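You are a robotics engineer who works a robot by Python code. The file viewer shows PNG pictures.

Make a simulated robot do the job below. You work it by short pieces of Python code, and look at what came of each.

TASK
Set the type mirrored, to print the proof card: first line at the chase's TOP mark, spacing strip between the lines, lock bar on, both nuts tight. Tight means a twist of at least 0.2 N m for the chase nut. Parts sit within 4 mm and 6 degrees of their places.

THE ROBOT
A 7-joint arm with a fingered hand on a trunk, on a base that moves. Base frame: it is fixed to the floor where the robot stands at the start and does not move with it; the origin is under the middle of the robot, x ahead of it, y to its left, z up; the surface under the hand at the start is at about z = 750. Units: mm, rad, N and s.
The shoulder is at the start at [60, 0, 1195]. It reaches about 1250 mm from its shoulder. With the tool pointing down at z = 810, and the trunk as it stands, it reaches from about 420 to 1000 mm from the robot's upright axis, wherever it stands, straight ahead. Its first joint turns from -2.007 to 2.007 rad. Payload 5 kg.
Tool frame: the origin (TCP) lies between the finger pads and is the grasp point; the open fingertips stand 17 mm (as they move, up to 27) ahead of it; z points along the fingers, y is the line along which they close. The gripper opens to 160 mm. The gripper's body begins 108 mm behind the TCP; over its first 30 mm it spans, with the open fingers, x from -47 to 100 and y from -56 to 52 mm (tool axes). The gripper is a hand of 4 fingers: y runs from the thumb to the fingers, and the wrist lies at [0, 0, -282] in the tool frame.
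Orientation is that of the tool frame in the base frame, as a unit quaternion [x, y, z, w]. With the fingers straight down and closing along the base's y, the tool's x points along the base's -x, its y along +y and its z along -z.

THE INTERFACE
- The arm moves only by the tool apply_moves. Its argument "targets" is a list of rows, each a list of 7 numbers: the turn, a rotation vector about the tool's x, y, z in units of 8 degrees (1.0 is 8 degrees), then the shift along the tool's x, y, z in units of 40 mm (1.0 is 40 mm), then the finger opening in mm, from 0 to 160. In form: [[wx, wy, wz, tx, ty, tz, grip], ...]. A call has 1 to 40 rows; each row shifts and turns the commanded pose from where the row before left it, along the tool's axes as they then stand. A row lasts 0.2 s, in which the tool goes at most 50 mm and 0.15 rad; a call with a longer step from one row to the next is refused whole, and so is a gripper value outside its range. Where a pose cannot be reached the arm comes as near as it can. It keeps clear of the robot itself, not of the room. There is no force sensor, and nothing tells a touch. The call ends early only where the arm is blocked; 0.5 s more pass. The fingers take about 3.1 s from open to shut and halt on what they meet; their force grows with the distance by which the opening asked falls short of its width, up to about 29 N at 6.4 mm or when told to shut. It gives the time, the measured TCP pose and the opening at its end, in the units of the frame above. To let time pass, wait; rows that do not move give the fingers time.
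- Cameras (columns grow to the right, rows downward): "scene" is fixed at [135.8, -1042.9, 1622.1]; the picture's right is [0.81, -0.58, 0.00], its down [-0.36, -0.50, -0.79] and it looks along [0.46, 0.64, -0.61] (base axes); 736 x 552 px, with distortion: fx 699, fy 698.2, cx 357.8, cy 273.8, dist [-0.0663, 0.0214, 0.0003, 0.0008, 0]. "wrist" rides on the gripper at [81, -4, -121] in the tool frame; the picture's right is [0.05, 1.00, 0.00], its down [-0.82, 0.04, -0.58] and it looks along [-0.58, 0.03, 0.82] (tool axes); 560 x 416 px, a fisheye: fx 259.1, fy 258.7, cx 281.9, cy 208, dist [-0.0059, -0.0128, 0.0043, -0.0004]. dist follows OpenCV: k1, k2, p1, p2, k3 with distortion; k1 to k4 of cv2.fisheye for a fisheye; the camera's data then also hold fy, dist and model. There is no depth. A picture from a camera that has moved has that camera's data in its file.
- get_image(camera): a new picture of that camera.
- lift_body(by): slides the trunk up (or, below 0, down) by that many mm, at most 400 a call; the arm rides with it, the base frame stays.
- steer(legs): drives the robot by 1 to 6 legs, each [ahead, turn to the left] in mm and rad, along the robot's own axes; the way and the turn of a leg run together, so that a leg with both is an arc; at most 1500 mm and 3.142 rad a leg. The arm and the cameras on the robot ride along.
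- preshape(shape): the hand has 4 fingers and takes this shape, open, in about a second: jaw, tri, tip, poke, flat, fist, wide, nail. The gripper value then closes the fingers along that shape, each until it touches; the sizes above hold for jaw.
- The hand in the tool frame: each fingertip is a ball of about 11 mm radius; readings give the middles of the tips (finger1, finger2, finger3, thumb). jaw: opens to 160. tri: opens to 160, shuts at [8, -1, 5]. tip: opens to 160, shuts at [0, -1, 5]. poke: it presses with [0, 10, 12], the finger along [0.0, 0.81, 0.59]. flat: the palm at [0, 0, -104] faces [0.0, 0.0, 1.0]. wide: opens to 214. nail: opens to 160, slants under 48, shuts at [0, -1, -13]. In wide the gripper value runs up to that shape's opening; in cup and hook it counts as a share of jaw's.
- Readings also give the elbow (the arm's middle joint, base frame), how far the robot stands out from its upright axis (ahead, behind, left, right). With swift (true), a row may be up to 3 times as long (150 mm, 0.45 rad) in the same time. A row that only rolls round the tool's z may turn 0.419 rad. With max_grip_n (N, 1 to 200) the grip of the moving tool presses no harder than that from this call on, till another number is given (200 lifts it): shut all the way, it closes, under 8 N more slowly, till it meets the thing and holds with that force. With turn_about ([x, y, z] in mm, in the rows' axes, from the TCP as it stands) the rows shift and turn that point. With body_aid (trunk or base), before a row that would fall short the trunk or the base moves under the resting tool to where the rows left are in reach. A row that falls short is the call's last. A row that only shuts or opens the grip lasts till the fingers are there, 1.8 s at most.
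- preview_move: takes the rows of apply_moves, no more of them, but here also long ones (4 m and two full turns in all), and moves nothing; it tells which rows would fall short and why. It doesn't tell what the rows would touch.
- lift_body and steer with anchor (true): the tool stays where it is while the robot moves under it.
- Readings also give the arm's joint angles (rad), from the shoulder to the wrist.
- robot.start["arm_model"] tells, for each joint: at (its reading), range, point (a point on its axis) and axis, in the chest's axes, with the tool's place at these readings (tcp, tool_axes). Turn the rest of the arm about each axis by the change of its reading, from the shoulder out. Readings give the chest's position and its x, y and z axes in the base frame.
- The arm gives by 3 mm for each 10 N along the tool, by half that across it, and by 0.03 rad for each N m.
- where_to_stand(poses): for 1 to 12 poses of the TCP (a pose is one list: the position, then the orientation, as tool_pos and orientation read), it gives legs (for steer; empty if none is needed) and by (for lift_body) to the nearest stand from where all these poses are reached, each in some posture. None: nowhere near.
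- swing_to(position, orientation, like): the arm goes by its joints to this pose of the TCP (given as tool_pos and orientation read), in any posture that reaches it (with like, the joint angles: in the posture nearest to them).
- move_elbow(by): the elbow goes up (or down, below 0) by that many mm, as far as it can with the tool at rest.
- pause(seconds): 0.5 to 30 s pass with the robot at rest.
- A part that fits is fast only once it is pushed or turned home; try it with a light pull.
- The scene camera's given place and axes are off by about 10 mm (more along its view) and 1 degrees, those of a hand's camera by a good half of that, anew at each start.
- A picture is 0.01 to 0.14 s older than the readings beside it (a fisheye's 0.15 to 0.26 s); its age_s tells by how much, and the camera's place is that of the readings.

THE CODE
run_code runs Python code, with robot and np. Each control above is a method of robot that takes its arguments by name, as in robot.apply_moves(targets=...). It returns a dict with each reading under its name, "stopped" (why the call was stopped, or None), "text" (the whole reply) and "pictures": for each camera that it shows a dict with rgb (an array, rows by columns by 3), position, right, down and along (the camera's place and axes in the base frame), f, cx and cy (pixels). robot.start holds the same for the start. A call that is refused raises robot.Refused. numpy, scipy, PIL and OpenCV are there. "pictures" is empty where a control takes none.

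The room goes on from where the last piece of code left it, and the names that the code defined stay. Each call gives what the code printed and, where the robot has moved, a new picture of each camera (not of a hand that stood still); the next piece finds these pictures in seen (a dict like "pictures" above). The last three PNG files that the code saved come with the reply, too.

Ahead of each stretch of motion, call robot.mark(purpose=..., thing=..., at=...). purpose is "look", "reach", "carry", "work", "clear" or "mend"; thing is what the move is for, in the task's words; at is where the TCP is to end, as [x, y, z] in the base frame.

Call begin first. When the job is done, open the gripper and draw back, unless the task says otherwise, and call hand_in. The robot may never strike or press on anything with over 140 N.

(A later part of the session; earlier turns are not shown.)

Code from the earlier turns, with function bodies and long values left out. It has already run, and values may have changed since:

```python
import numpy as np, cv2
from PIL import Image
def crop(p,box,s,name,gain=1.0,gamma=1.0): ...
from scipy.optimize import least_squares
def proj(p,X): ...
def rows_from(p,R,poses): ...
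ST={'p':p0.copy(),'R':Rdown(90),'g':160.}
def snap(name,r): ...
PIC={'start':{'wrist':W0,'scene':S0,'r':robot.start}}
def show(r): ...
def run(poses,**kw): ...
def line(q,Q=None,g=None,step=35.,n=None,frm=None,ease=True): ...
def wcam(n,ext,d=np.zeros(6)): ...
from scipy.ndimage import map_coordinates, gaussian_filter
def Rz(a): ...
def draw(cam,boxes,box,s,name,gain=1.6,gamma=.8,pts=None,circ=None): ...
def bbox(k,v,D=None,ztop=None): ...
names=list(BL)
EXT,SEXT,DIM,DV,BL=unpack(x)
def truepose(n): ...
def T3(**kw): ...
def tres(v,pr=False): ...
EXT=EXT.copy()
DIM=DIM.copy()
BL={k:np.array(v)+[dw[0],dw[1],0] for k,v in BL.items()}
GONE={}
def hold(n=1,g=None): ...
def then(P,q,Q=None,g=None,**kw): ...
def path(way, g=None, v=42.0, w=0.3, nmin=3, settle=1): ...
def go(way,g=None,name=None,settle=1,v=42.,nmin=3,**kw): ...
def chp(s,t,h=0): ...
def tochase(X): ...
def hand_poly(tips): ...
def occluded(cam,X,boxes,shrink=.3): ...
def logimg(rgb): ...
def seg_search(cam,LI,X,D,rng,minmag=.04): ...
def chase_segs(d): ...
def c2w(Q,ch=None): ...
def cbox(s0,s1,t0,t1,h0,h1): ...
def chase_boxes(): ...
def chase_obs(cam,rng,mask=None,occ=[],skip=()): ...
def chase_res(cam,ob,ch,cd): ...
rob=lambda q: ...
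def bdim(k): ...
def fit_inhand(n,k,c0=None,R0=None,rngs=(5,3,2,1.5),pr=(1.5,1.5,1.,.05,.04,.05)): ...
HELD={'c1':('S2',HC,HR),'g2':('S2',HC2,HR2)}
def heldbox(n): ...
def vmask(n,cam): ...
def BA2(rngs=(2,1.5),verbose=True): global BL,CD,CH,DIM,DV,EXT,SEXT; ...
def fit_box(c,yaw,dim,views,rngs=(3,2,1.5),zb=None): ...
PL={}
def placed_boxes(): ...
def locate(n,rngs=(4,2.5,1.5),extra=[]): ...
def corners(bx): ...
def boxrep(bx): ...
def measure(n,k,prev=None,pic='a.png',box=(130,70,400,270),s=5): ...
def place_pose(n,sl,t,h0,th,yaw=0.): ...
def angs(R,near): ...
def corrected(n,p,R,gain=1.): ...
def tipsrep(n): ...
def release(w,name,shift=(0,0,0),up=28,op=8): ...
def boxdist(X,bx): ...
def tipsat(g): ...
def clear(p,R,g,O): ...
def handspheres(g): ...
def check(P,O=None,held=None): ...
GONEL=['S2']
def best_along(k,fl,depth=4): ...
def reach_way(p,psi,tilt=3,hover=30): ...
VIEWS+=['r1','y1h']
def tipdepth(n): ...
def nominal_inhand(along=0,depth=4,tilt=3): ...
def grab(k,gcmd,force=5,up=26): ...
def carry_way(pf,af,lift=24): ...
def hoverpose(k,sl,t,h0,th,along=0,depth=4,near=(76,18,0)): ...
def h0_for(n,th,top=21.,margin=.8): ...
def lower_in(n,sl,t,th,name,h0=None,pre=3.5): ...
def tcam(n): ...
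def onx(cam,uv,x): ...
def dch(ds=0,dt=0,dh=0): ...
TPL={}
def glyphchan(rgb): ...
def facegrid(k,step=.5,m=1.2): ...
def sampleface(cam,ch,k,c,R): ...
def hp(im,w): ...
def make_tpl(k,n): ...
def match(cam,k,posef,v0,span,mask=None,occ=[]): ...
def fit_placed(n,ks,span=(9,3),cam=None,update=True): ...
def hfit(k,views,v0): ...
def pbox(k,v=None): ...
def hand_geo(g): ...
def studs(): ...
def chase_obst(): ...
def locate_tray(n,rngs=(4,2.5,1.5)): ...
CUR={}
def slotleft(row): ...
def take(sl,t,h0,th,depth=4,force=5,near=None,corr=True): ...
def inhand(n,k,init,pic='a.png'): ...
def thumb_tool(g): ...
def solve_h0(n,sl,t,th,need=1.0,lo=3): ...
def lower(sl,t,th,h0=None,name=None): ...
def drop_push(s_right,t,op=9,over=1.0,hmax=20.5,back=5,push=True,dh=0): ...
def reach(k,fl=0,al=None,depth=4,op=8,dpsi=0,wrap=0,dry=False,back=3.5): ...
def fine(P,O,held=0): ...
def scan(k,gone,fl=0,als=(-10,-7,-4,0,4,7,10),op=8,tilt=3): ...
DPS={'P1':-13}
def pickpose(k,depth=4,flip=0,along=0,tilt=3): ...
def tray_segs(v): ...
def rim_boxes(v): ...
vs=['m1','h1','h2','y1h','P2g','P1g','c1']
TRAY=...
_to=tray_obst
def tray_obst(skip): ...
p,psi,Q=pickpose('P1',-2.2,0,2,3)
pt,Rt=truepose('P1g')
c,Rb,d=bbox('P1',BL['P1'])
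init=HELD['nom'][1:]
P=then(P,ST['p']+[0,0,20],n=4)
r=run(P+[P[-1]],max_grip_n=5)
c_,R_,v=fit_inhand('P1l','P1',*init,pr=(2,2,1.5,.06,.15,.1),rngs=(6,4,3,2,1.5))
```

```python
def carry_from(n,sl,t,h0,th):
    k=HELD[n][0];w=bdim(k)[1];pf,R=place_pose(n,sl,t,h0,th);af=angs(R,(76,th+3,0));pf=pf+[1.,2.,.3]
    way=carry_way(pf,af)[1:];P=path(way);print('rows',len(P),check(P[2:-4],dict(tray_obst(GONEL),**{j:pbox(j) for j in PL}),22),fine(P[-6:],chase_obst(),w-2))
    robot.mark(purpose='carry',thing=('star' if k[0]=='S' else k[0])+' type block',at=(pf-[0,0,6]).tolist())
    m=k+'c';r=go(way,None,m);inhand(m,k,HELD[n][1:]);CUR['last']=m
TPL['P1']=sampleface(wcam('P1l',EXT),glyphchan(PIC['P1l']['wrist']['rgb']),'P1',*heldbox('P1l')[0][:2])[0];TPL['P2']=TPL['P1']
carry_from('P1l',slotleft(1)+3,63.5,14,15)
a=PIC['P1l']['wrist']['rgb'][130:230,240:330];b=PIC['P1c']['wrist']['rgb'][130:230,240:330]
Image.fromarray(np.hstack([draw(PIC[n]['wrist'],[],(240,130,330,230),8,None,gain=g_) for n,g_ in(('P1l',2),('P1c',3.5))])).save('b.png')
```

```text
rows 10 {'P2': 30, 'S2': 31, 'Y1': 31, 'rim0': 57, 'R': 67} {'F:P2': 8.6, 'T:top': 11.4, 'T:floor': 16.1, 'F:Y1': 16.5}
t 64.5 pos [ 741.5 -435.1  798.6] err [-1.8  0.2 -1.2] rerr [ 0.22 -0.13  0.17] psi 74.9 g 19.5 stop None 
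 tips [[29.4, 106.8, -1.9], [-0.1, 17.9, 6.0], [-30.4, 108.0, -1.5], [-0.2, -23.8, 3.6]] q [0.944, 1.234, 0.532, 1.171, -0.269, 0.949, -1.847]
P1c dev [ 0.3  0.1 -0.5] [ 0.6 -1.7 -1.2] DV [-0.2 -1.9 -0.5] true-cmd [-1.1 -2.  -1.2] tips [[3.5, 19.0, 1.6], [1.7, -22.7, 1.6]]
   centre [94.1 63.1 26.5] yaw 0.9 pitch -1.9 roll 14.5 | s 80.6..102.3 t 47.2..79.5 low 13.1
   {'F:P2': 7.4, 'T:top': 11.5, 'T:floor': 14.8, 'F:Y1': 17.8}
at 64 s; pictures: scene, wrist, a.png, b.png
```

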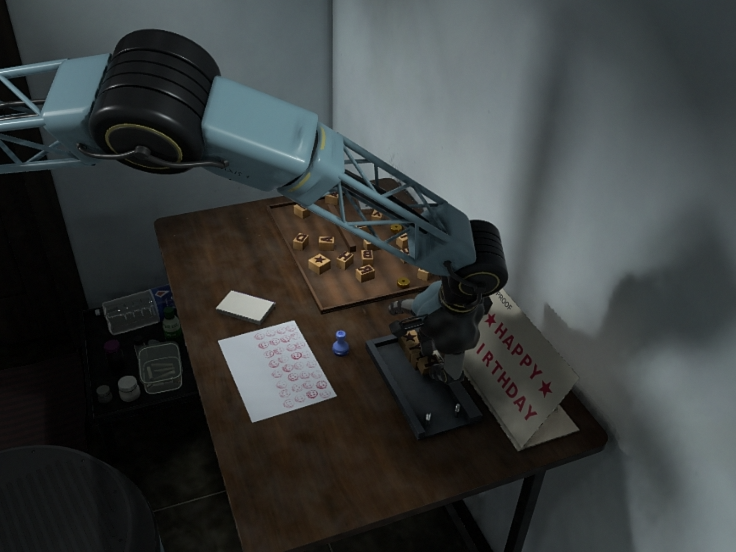

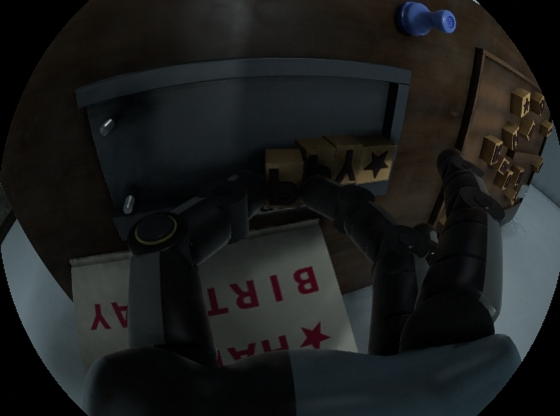

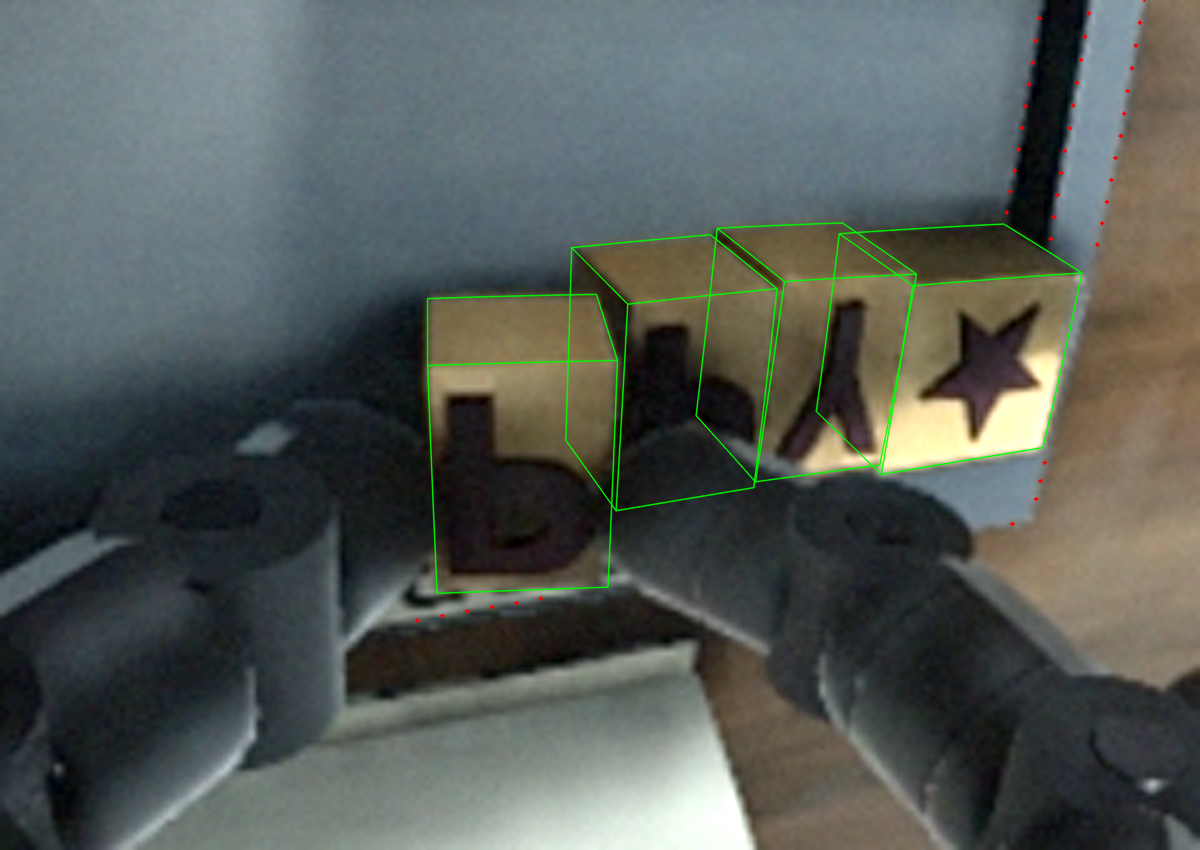

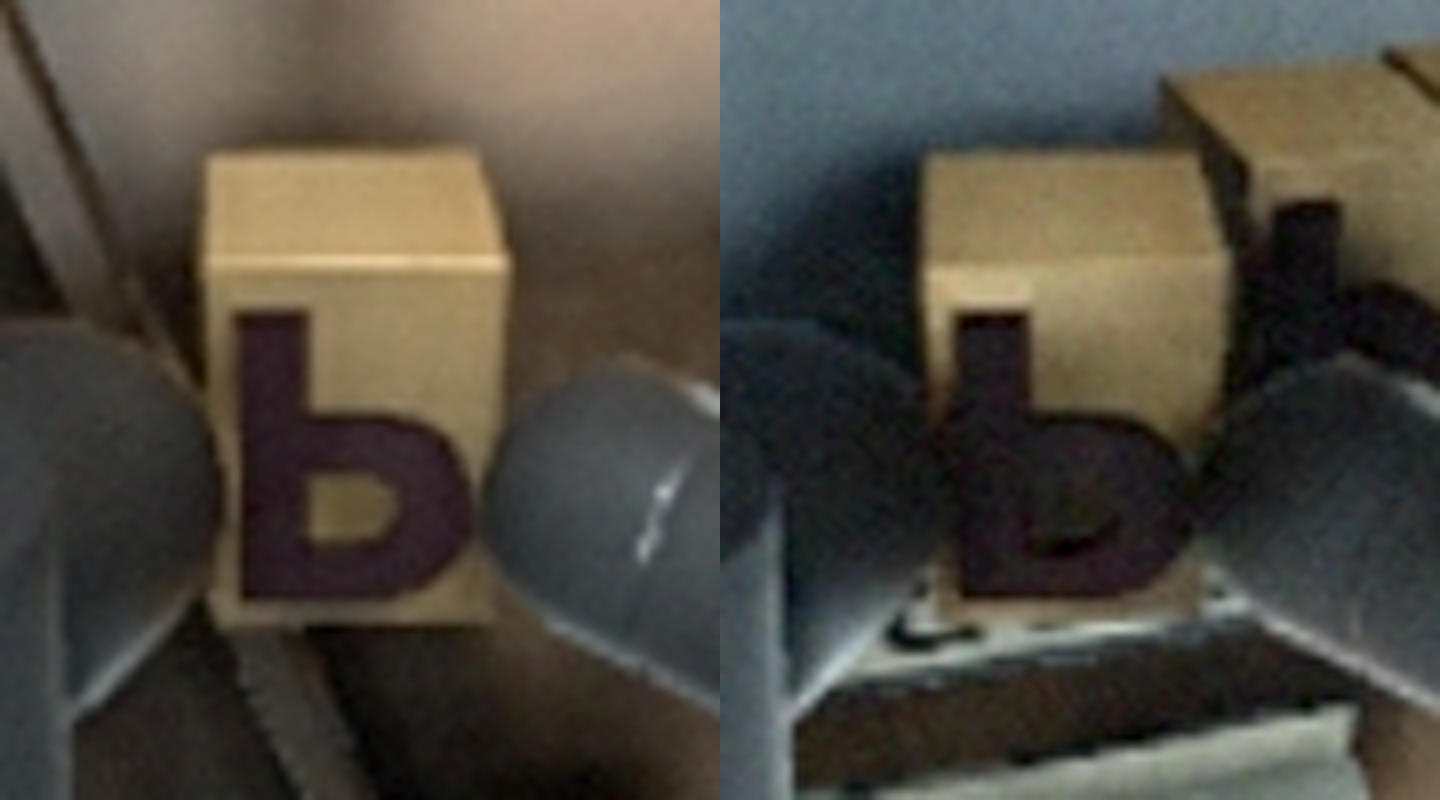

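```python
HELD['P1c']=HELD['P1l'];print(boxrep(heldbox('P1c')[0]))
lower(slotleft(1)+1.5,63.8,19)
drop_push(99.3,64.2)
```

```text
centre [94.1 63.4 26. ] yaw 0.2 pitch 0.1 roll 15.1 | s 80.7..101.9 t 47.4..79.2 low 13.0
h0 5.0
t 66.0 pos [ 743.9 -435.8  792.2] err [ 0.3 -0.2  0.3] rerr [-0.14 -0.24  0.12] psi 74.8 g 19.6 stop None 
 tips [[30.0, 109.8, -3.7], [-0.1, 17.9, 6.0], [-29.5, 111.4, -4.5], [-0.2, -23.8, 3.6]] q [0.972, 1.271, 0.565, 1.138, -0.241, 0.977, -1.887]
   centre [93.8 63.9 20.1] yaw 0.0 pitch -0.3 roll 18.8 | s 80.0..100.7 t 48.1..79.9 low 6.5 {'F:P2': 2.9, 'T:floor': 7.4, 'T:top': 7.4, 'F:Y1': 16.2}
thumb [123.7  65.1  22.9] push [-12.7  -0.9  -2.4]
t 69.0 pos [ 743.9 -427.6  787.5] err [-0.7  0.3 -2. ] rerr [-0.14 -0.24  0.12] psi 74.8 g 31.7 stop None 
 tips [[29.2, 124.0, -14.4], [0.2, 26.7, 6.0], [-30.0, 123.9, -15.4], [0.0, -28.4, 3.6]] q [0.967, 1.269, 0.564, 1.152, -0.241, 0.962, -1.88]
  P1 s 78.1..99.9 t 63.7 yaw -2.0  ncc 0.75 seen 1.00
  P2 s 55.9..77.7 t 63.7 yaw -2.5  ncc 0.78 seen 0.85
  Y1 s 33.4..55.2 t 62.5 yaw 2.1  ncc 0.90 seen 0.57
  S2 s 0.5..33.4 t 63.8 yaw -0.1  ncc 0.90 seen 0.92
[[61.9, 65.5, 37.5], [114.0, 64.4, 19.5]]
at 69 s; pictures: scene, wrist, a.png
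```

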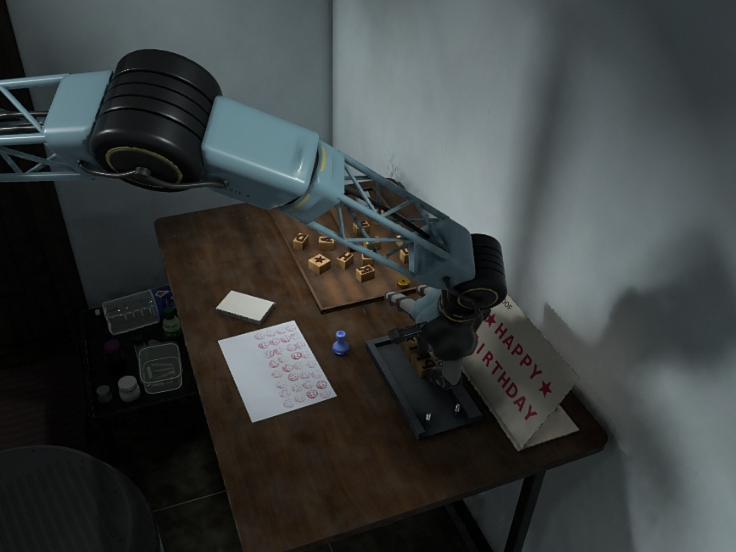

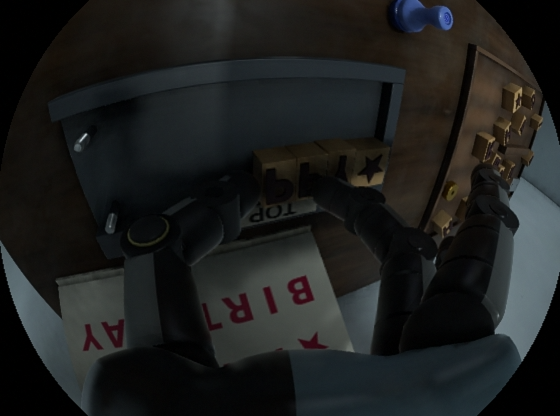

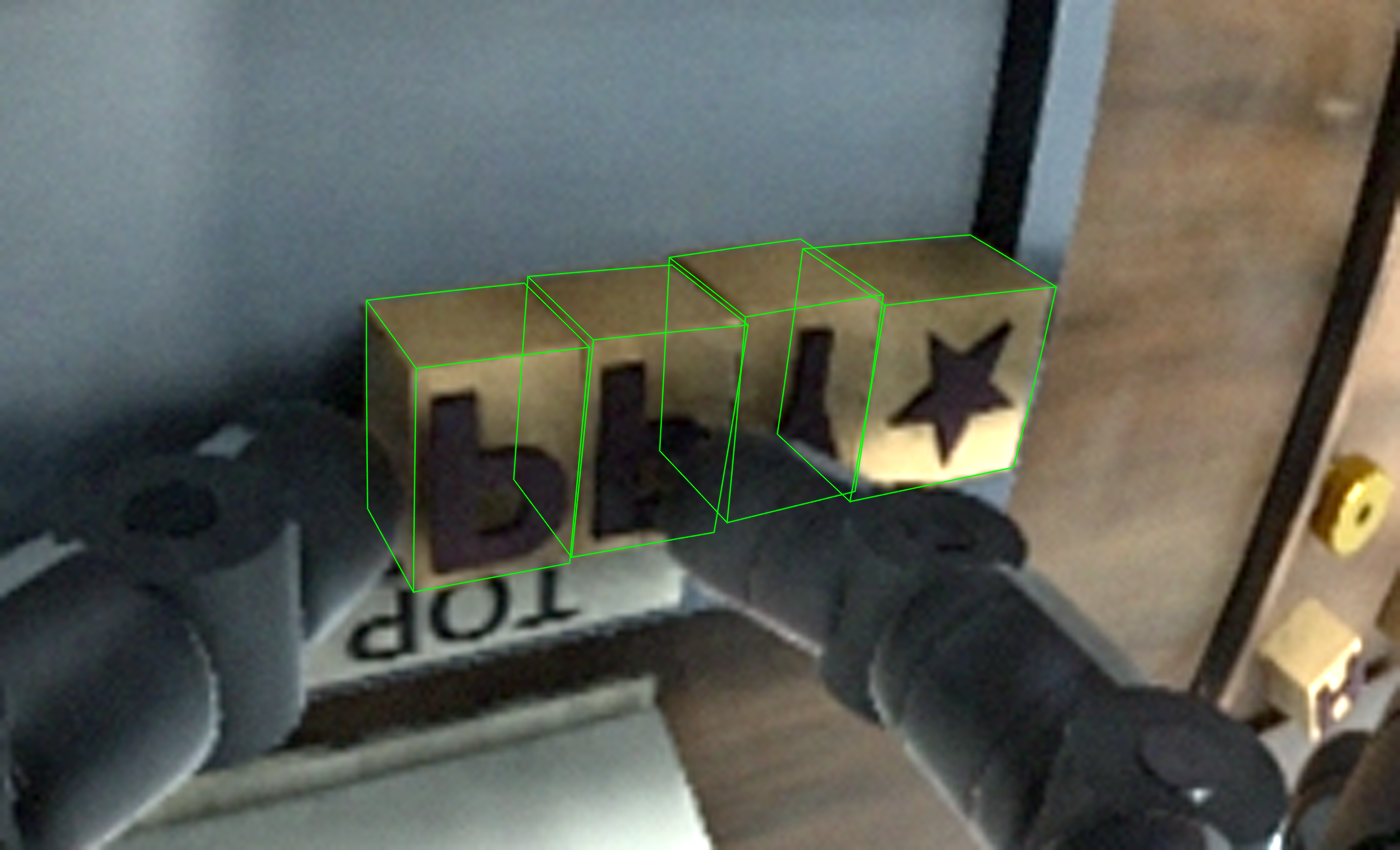

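```python
DEP=-1.
def best_along(k,fl,depth=None):
    O=tray_obst(GONEL+[k]);als=(0,-1.5,1.5,-3,3);sc=[]
    for al in als:
        p,psi,Q=pickpose(k,DEP,fl,al);sc.append(min(4,min(fine([(p,Q,bdim(k)[1]+8),(p,Q,bdim(k)[1]-2)],O).values()))-.05*abs(al))
    return als[int(np.argmax(sc))]
def take(sl,t,h0,th,depth=None,force=5,psi_c=76):
    depth=DEP if depth is None else depth
    k,fl,al=CUR['k'],CUR['fl'],CUR['al'];n=k+'g';p,psi,Q=pickpose(k,depth,fl,al);pt,Rt=truepose(n);e=p-pt;w=bdim(k)[1]
    e=e if np.linalg.norm(e)>1.3 else 0*e
    P0=line(ST['p']+e,n=1) if e.any() else [];P0.append((ST['p']+e,ST['R'],w-5))
    c,Rb=nominal_inhand(al,depth);c0=CUR['inh'][0]-Rt.T@e*.8;c=np.array([c0[0],c[1]-.5,c0[2]]);HELD['nom']=(k,c,Rb)
    pf,R=place_pose('nom',sl,t,h0,th);af=angs(R,(psi_c,th+3,0));pf=pf+[1.,2.,.6]
    sv=ST['p'];ST['p']=sv+e;P=path(carry_way(pf,af),w-5);ST['p']=sv
    print('rows',len(P),check(P[3:-4],dict(tray_obst(GONEL+[k]),**{j:pbox(j) for j in PL}),22),fine(P[-6:],chase_obst(),w-2))
    pv=robot.preview_move(targets=rows_from(ST['p'],ST['R'],P0+P)[:40])['text']
    if not pv.startswith('every'): print(pv);return False
    r=run(P0,max_grip_n=force);GONEL.append(k);GONE[k]=len(VIEWS);print('grip',r['grip_width'])
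    if not w-5<r['grip_width']<w+2.5: show(r);return False
    robot.mark(purpose='carry',thing=('star' if k[0]=='S' else k[0])+' type block',at=(pf-[0,0,8]).tolist())
    n=k+'c';r=run(P);ST['ang']=ST['ang_next'];show(r);snap(n,r);inhand(n,k,(c,Rb));CUR['last']=n;return True
def inhand(n,k,init,pic='a.png'):
    c_,R_,v=fit_inhand(n,k,*init,pr=(.7,1.,.5,.02,.01,.025),rngs=(4,3,2,1.5));HELD[n]=(k,c_,R_)
    ob=locate(n);print(n,'dev',v[:3].round(1),np.degrees(v[3:]).round(1),'DV',DV[n][:3].round(1),'true-cmd',(truepose(n)[0]-ST['p']).round(1),'tips',tipdepth(n))
    print('  ',boxrep(heldbox(n)[0]));print('  ',fine([(*truepose(n),bdim(k)[1]-2)],chase_obst()))
    draw(wcam(n,EXT,DV[n]),heldbox(n)+placed_boxes(),(180,90,420,260),5,pic,gain=3,pts=ob[2])
ok=reach('A1',depth=DEP);print(ok)
if ok: take(slotleft(1)+3,63.5,13.5,17)
```

```text
A1 along 0 psi -127 rows 33 {'H1': 30, 'S1': 33, 'R': 35, 'strip': 42, 'rim0': 48} | {'F:S1': 13.5, 'T:strip': 21.8, 'F:H1': 24.8, 'T:D': 28.2} | {'T:P1': 2.6, 'F:P2': 4.1, 'T:floor': 4.5, 'F:Y1': 6.1}
t 76.1 pos [802.1 -15.6 781.4] err [-1.6 -1.2  0.2] rerr [ 0.05 -0.16  0.24] psi -126.4 g 31.7 stop None 
 tips [[29.2, 124.0, -14.4], [0.2, 26.7, 6.0], [-30.0, 123.9, -15.4], [0.0, -28.4, 3.6]] q [-0.36, 1.124, -0.565, 1.501, 0.712, 0.759, 1.723]
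pts 447 DV [ 0.3  0.4 -0.6] true-want [ 1.4 -2.1 -0. ] tips in block [[-2.7, 27.9, 1.3], [-2.3, -27.3, 0.8]]
True
rows 32 {'P1': 27, 'P2': 28, 'Y1': 30, 'S2': 30, 'H1': 33} {'F:P1': 8.2, 'T:top': 12.5, 'T:floor': 13.9, 'T:studT': 15.9}
grip 20.5
t 84.4 pos [ 735.2 -455.5  796.5] err [-0.4  1.8 -1.8] rerr [ 0.04 -0.33 -0.25] psi 76.1 g 20.1 stop None 
 tips [[29.8, 100.4, 1.2], [-0.3, 19.0, 5.7], [-30.3, 99.6, 2.2], [0.0, -22.8, 4.6]] q [1.009, 1.292, 0.63, 1.105, -0.349, 1.023, -1.866]
A1c dev [ 1.1  0.  -0.7] [-0.2  0.5 -0.1] DV [-0.3 -0.7 -0.3] true-cmd [-0.4 -0.8 -0.9] tips [[0.9, 19.9, 0.4], [0.5, -21.9, -0.5]]
   centre [115.4  62.8  27.1] yaw 0.1 pitch 0.1 roll 17.1 | s 101.8..122.8 t 46.9..78.7 low 13.8
   {'F:P1': 7.3, 'T:top': 12.4, 'T:floor': 13.0, 'T:studT': 14.9}
at 84 s; pictures: scene, wrist, b.png, a.png
```

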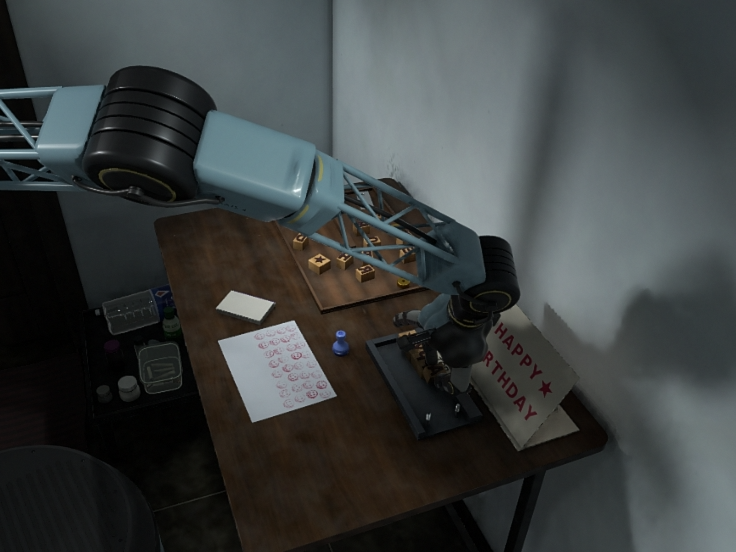

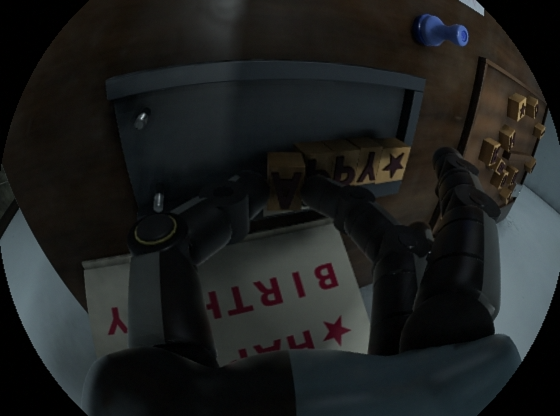

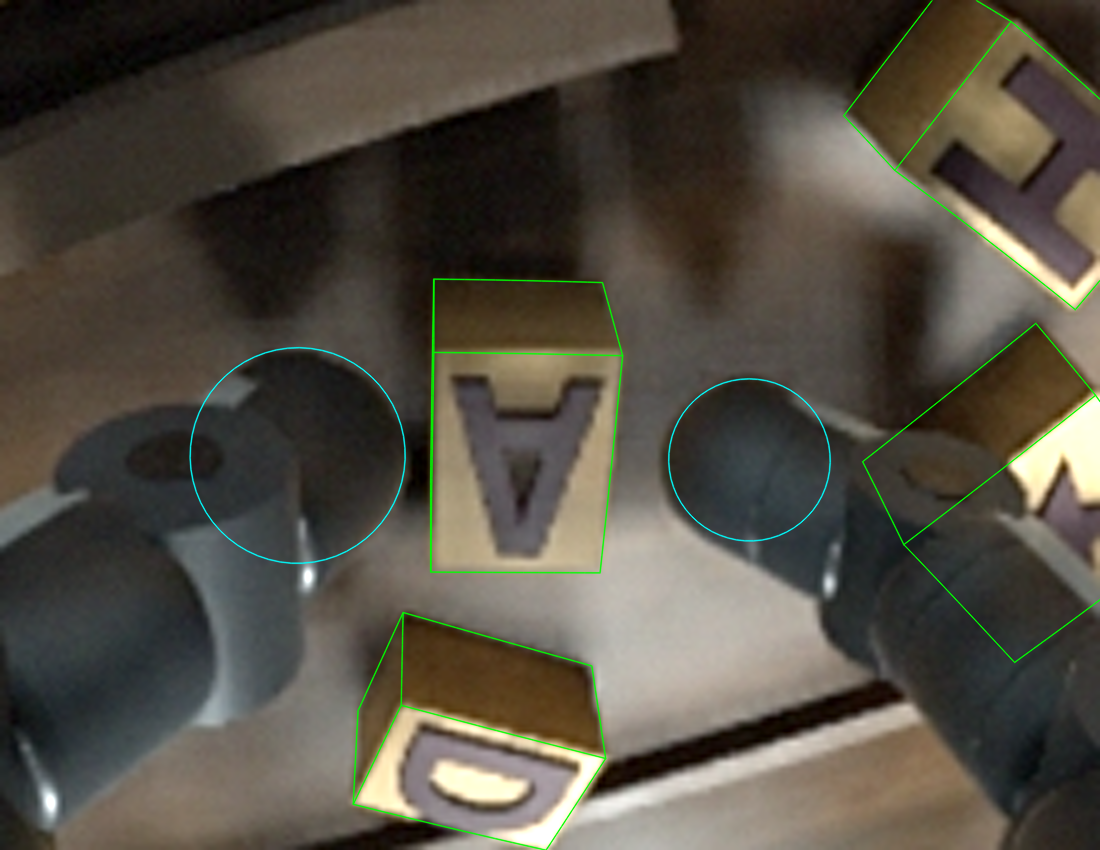

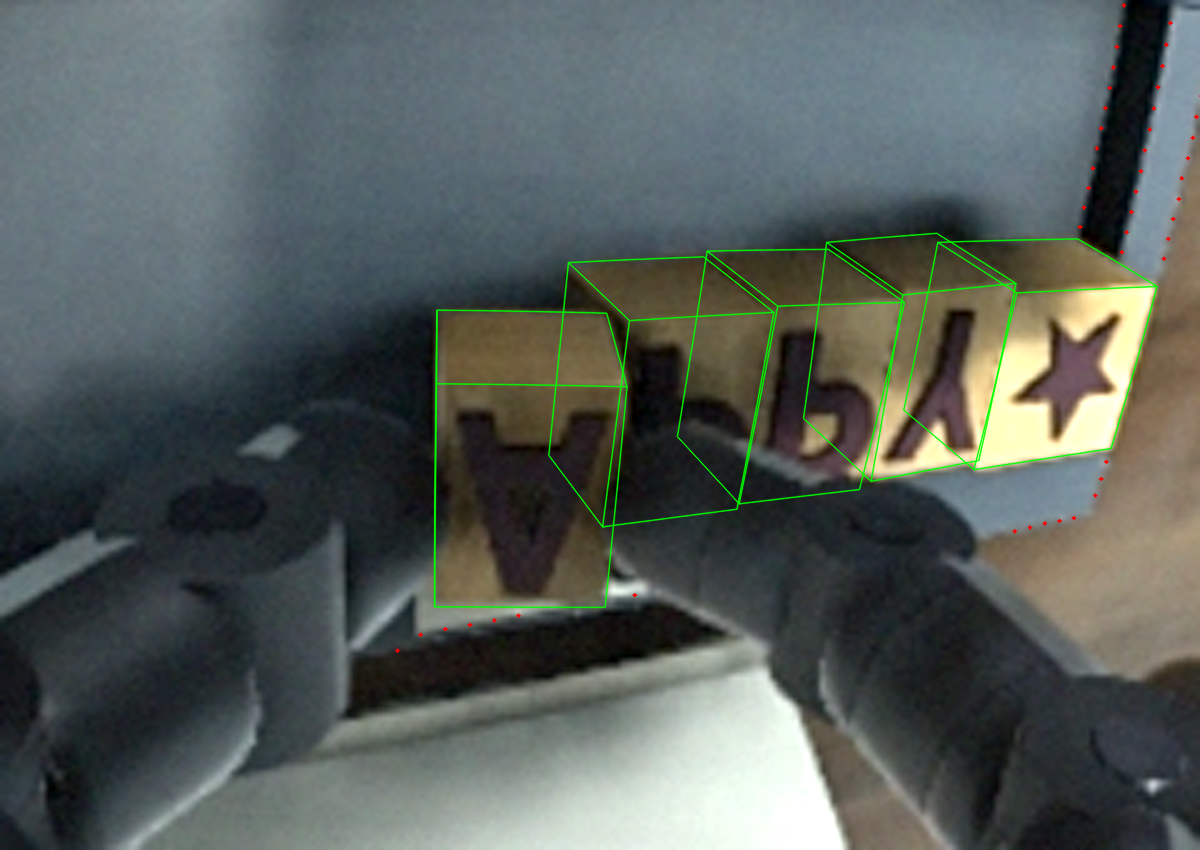

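```python
lower(slotleft(1)+.2,63.8,17)
drop_push(121.5,64.2,push=False)
```

```text
h0 8.0
t 85.4 pos [ 736.8 -455.7  791.5] err [-0.1  0.1 -1. ] rerr [ 0.23 -0.12 -0.08] psi 76.0 g 19.8 stop None 
 tips [[29.8, 100.4, 1.2], [-0.3, 19.0, 5.7], [-30.3, 99.6, 2.2], [0.0, -22.8, 4.6]] q [1.004, 1.3, 0.628, 1.101, -0.349, 1.019, -1.866]
   centre [115.   64.1  21.5] yaw 0.1 pitch 0.2 roll 17.1 | s 101.4..122.3 t 48.2..79.9 low 8.2 {'F:P1': 1.7, 'T:floor': 7.5, 'T:top': 7.9, 'T:studT': 9.9}
t 87.3 pos [ 736.9 -455.7  791.2] err [-0.   0.1 -1.3] rerr [ 0.21 -0.23 -0.1 ] psi 76.1 g 30.6 stop None 
 tips [[30.0, 122.2, -12.0], [-0.7, 26.4, 7.3], [-29.4, 124.9, -15.0], [0.4, -27.9, 4.1]] q [1.005, 1.3, 0.628, 1.101, -0.351, 1.018, -1.866]
  A1 s 99.8..121.7 t 64.9 yaw 0.0  ncc 0.88 seen 1.00
  P1 s 77.7..99.5 t 63.9 yaw -1.2  ncc 0.86 seen 0.64
  P2 s 55.4..77.3 t 63.8 yaw -1.1  ncc 0.83 seen 0.63
  Y1 s 33.4..55.3 t 62.1 yaw 1.0  ncc 0.90 seen 0.96
  S2 s 0.3..33.2 t 63.7 yaw 0.4  ncc 0.88 seen 1.00
[[91.3, 65.6, 38.3], [143.4, 64.4, 22.9]]
at 87 s; pictures: scene, wrist, a.png
```

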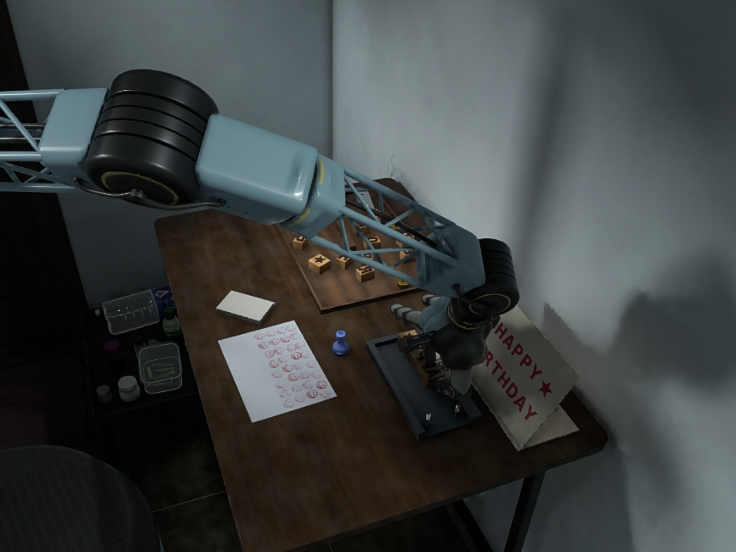

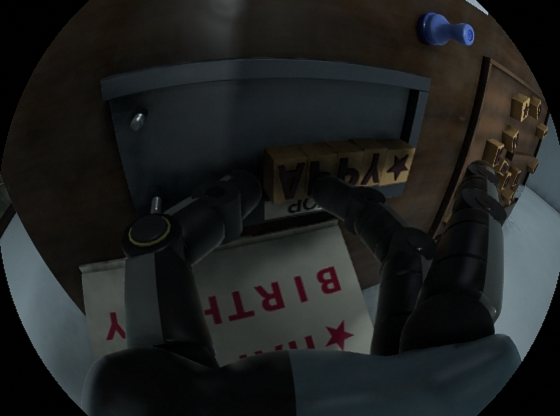

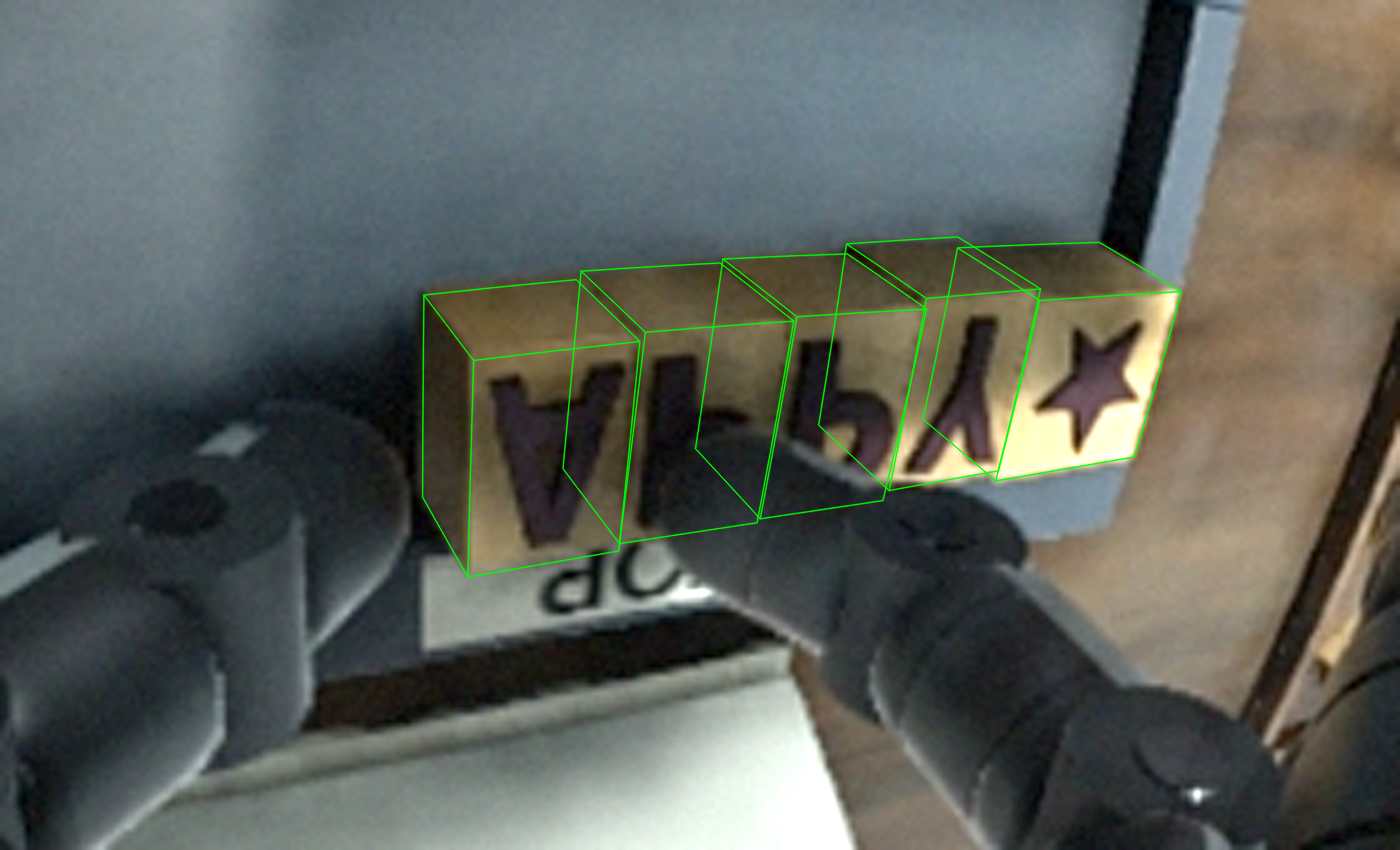

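```python
def face_img(k,n,s=12,dz=1.2):
    cam=wcam(n,EXT,DV[n]);c,Rb,d=bbox(k,BL[k]);a=np.arange(18,-18,-1/s);b=np.arange(13,-13,-1/s);A,B=np.meshgrid(a,b,indexing='ij')
    uv=proj(cam,c+np.stack([A,B,np.full_like(A,d[2]/2+dz)],-1)@Rb.T).astype(np.float32)
    im=cv2.remap(cam['rgb'].astype(np.float32),uv[...,0],uv[...,1],cv2.INTER_CUBIC);im=np.clip(im*230/np.percentile(im,97),0,255).astype(np.uint8)
    cv2.line(im,(0,18*s),(20,18*s),(0,255,0),1);cv2.putText(im,k+' '+n,(2,14),0,.5,(0,255,255),1);return im
Image.fromarray(np.vstack([np.hstack([face_img('H1',n) for n in('A1g','P1g','P1l','h1','P2g')]),np.hstack([face_img('H2',n) for n in('y1h','P2g')]+[face_img('B',n) for n in('P1g','P1l')]+[face_img('I','start')])])).save('a.png')
```

```text
Traceback (most recent call last):
  File "code48", line 7, in <module>
    Image.fromarray(np.vstack([np.hstack([face_img('H1',n) for n in('A1g','P1g','P1l','h1','P2g')]),np.hstack([face_img('H2',n) for n in('y1h','P2g')]+[face_img('B',n) for n in('P1g','P1l')]+[face_img('I','start')])])).save('a.png')
                                          ~~~~~~~~^^^^^^^^
  File "code48", line 3, in face_img
    cam=wcam(n,EXT,DV[n]);c,Rb,d=bbox(k,BL[k]);a=np.arange(18,-18,-1/s);b=np.arange(13,-13,-1/s);A,B=np.meshgrid(a,b,indexing='ij')
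                   ~~^^^
KeyError: 'P1l'
at 87 s; pictures: none, as the robot has not moved
```

```python
locate_tray('P1l')
Image.fromarray(np.vstack([np.hstack([face_img('H1',n) for n in('A1g','P1g','P1l','h1','P2g')]),np.hstack([face_img('H2',n) for n in('y1h','y1h')]+[face_img('B',n) for n in('P1g','P1l')]+[face_img('I','start')])])).save('a.png')
```

```text
at 87 s; pictures: a.png
```

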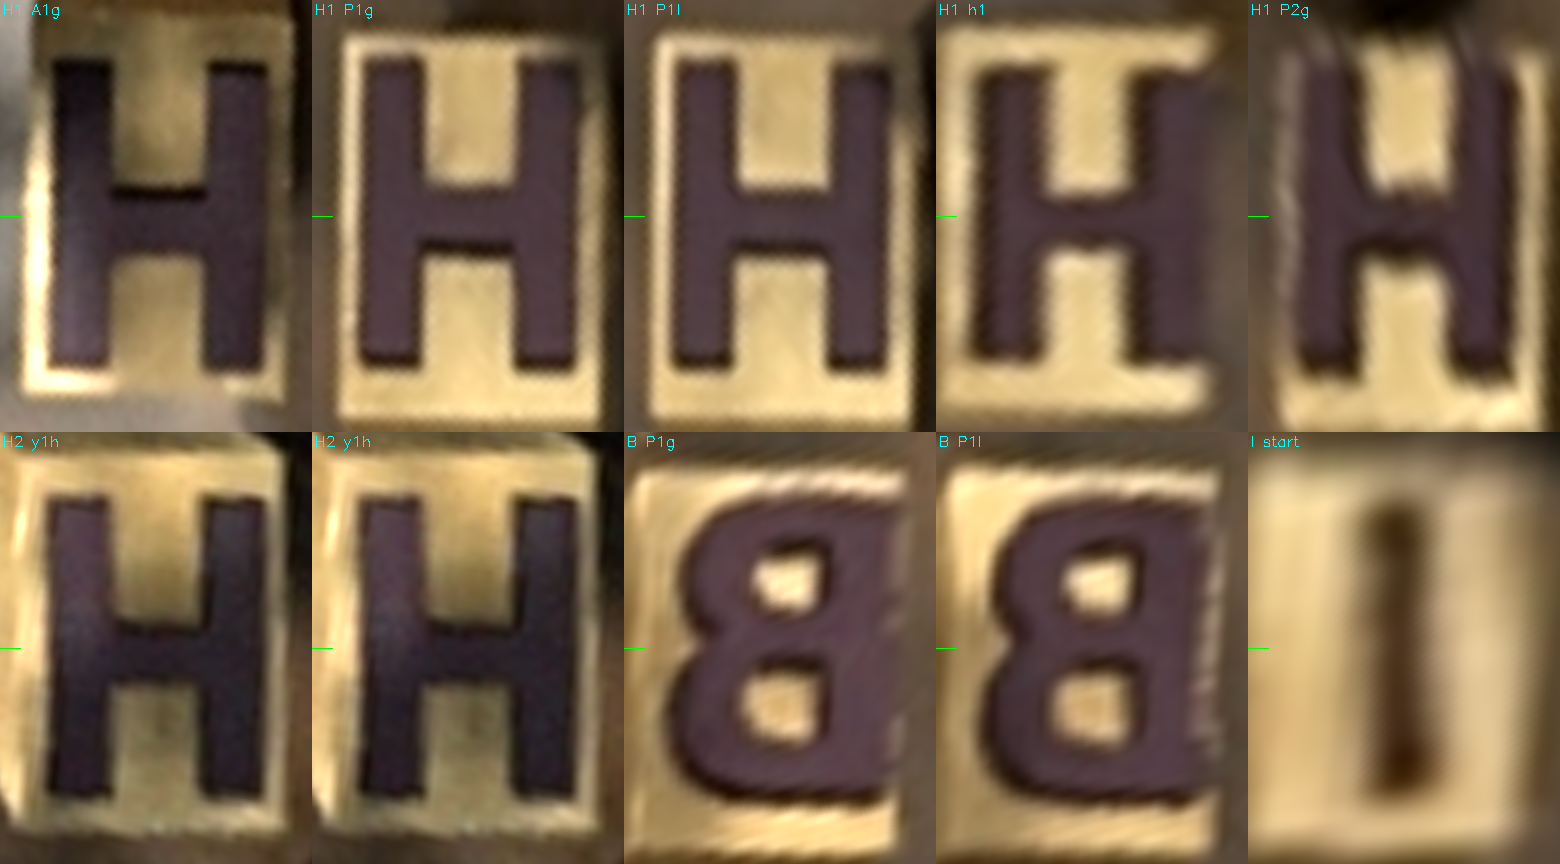

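```python
for th in(17,15,13,11):
    HELD['nom']=('H1',*nominal_inhand(0,-1));h0=solve_h0('nom',122.2,63.8,th);p,R=place_pose('nom',122.2,63.8,h0,th);print(th,h0,fine([(p,R,20),(p,R,30)],chase_obst()))
ok=reach('H1',fl=1,depth=DEP,back=0);print(ok)
if ok: take(slotleft(1)+3,63.5,14,14)
```

```text
17 9.5 {'T:studT': 1.2, 'F:A1': 3.6, 'T:floor': 7.5, 'T:top': 8.6}
15 8.0 {'F:A1': 1.1, 'T:studT': 1.6, 'T:floor': 6.7, 'T:top': 8.1}
13 9.0 {'F:A1': 1.1, 'T:studT': 4.3, 'T:floor': 8.5, 'T:top': 9.2}
11 10.0 {'F:A1': 1.0, 'T:studT': 7.0, 'F:P1': 8.8, 'T:floor': 10.2}
H1 along 0 psi -66 rows 25 {'R': 30, 'S1': 35, 'B': 46, 'rim0': 47, 'H2': 54} | {'F:B': 4.8, 'F:R': 11.6, 'T:S1': 11.7, 'T:strip': 31.2} | {'F:P1': 6.2, 'T:A1': 7.2, 'T:floor': 8.2, 'T:top': 8.6}
t 92.7 pos [801.1 -86.  781.6] err [-1.4  1.4  0.4] rerr [ 0.18  0.07 -0.16] psi -66.6 g 30.6 stop None 
 tips [[30.6, 118.9, -9.0], [-0.7, 26.4, 7.3], [-30.2, 124.8, -14.5], [0.4, -27.9, 4.1]] q [-0.073, 1.035, -0.257, 1.534, 0.323, 0.586, 0.833]
pts 378 DV [-0.9 -1.6 -0.4] true-want [1.5 0.5 0.1] tips in block [[-0.9, 26.9, -0.0], [-2.0, -27.5, 0.6]]
True
rows 24 {'A1': 29, 'P1': 29, 'P2': 31, 'Y1': 31, 'S2': 31} {'F:A1': 7.2, 'T:studT': 11.8, 'T:top': 12.7, 'T:floor': 15.2}
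grip 19.7
t 99.2 pos [ 730.4 -477.3  797. ] err [-0.4 -0.  -1.7] rerr [ 0.16 -0.01 -0.25] psi 75.9 g 19.4 stop None 
 tips [[29.7, 105.1, 0.1], [0.1, 19.1, 6.3], [-29.8, 101.0, 1.6], [0.1, -21.7, 4.5]] q [1.009, 1.29, 0.623, 1.087, -0.394, 1.03, -1.848]
H1c dev [ 0.4  0.8 -0.4] [-1.3  0.4  1.5] DV [ 0.2 -1.3  1.5] true-cmd [-0.8 -2.6 -0.1] tips [[-0.7, 19.4, -0.2], [0.4, -21.4, 0.4]]
   centre [137.7  63.5  28. ] yaw -1.5 pitch 1.0 roll 15.5 | s 123.9..145.8 t 47.2..79.6 low 14.7
   {'F:A1': 7.2, 'T:studT': 10.5, 'T:top': 12.9, 'T:floor': 15.1}
at 99 s; pictures: scene, wrist, b.png, a.png
```

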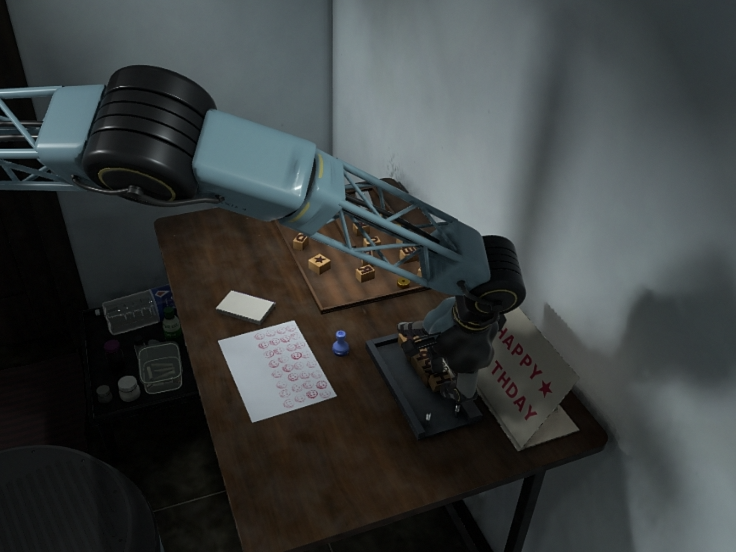

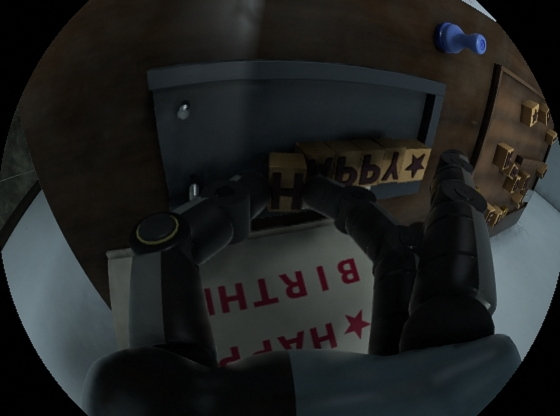

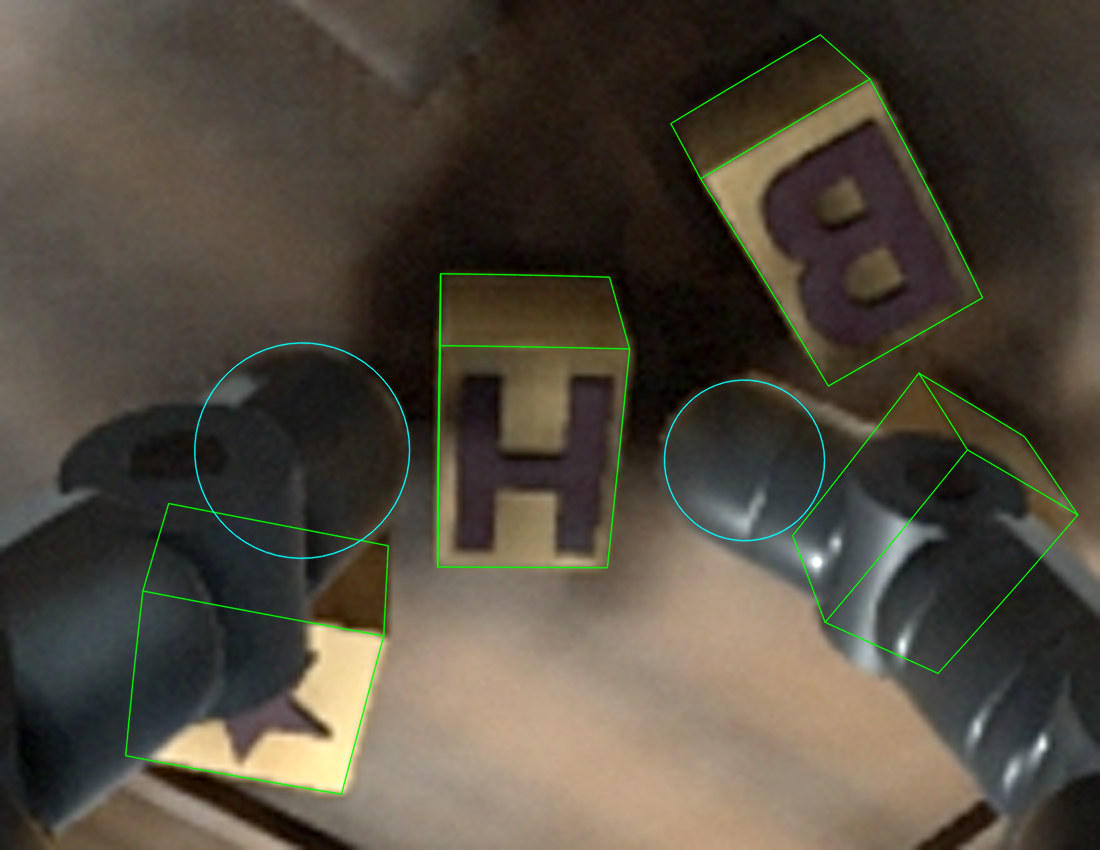

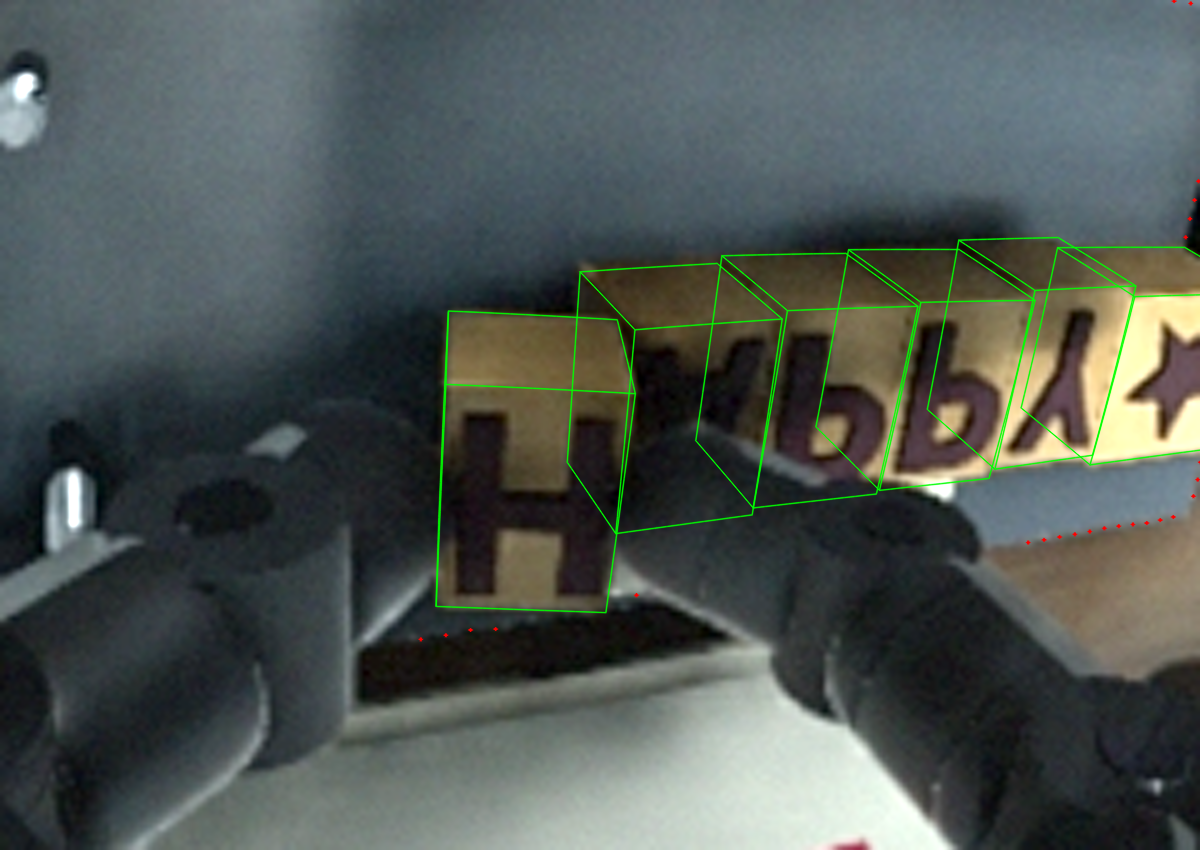

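```python
lower(slotleft(1)-.3,63.8,13)
drop_push(143.5,64.2,op=8,push=False)
for al in(0,-6,-9,-11,-12):
  for th in(0,4,8):
    HELD['nom']=('S1',*nominal_inhand(al,-1));h0=solve_h0('nom',143.8,63.5,th);p,R=place_pose('nom',143.8,63.5,h0 or 30,th);print(al,th,h0,fine([(p,R,31),(p,R,41)],chase_obst()))
```

```text
h0 10.0
t 100.3 pos [ 731.  -474.2  792.2] err [-0.9 -0.7 -1.3] rerr [0.01 0.27 0.07] psi 77.9 g 18.8 stop None 
 tips [[29.7, 105.1, 0.1], [-0.4, 19.9, 6.3], [-30.1, 100.1, 2.0], [0.0, -20.9, 3.4]] q [1.002, 1.272, 0.623, 1.127, -0.449, 0.99, -1.831]
   centre [134.8  64.   23.3] yaw -0.0 pitch 0.1 roll 12.7 | s 121.8..143.1 t 48.1..79.8 low 10.7 {'F:A1': 1.5, 'T:studT': 10.2, 'T:top': 11.0, 'T:floor': 11.6}
t 102.2 pos [ 731.  -473.7  792.1] err [-0.9 -0.2 -1.4] rerr [0.01 0.27 0.07] psi 77.9 g 30.2 stop None 
 tips [[30.1, 123.7, -14.7], [0.3, 25.1, 6.0], [-29.6, 125.6, -14.8], [-0.3, -26.8, 4.1]] q [1.002, 1.274, 0.623, 1.127, -0.449, 0.988, -1.831]
  H1 s 122.5..144.3 t 62.5 yaw 1.2  ncc 0.92 seen 1.00
  A1 s 99.8..121.6 t 65.0 yaw -1.8  ncc 0.82 seen 0.53
  P1 s 77.6..99.4 t 64.1 yaw -2.6  ncc 0.82 seen 0.49
  P2 s 55.7..77.5 t 63.6 yaw -0.8  ncc 0.85 seen 0.70
  Y1 s 33.4..55.2 t 62.1 yaw 1.1  ncc 0.89 seen 1.00
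  S2 s 0.3..33.1 t 63.8 yaw 0.5  ncc 0.91 seen 0.93
[[112.0, 62.6, 37.8], [162.7, 64.8, 26.8]]
0 0 27.0 {'T:studT': 1.0, 'F:H1': 12.3, 'F:A1': 14.2, 'T:top': 22.9}
0 4 28.5 {'T:studT': 1.0, 'F:H1': 16.8, 'F:A1': 18.9, 'T:top': 23.0}
0 8 None {'T:studT': 1.0, 'F:H1': 21.3, 'T:top': 23.0, 'F:A1': 23.6}
-6 0 26.0 {'T:studT': 1.0, 'F:H1': 11.3, 'F:A1': 13.4, 'T:top': 26.0}
-6 4 27.5 {'T:studT': 1.1, 'F:H1': 15.8, 'F:A1': 18.1, 'T:top': 26.0}
-6 8 29.0 {'T:studT': 1.1, 'F:H1': 20.3, 'F:A1': 22.7, 'T:top': 26.0}
-9 0 20.0 {'T:studT': 1.3, 'F:H1': 5.3, 'F:A1': 8.7, 'T:floor': 24.0}
-9 4 21.0 {'T:studT': 1.2, 'F:H1': 9.3, 'F:A1': 12.4, 'T:floor': 23.5}
-9 8 22.0 {'T:studT': 1.0, 'F:H1': 13.3, 'F:A1': 16.4, 'T:floor': 23.0}
-11 0 18.0 {'T:studT': 1.2, 'F:H1': 3.3, 'F:A1': 7.6, 'T:floor': 22.0}
-11 4 19.0 {'T:studT': 1.1, 'F:H1': 7.3, 'F:A1': 10.9, 'T:floor': 21.5}
-11 8 20.0 {'T:studT': 1.0, 'F:H1': 11.3, 'F:A1': 14.7, 'T:floor': 21.0}
-12 0 16.5 {'T:studT': 1.1, 'F:H1': 1.8, 'F:A1': 6.9, 'T:floor': 20.5}
-12 4 17.5 {'T:studT': 1.0, 'F:H1': 5.8, 'F:A1': 9.8, 'T:floor': 20.0}
-12 8 19.0 {'T:studT': 1.2, 'F:H1': 10.3, 'F:A1': 13.9, 'T:floor': 20.0}
at 102 s; pictures: scene, wrist, a.png
```

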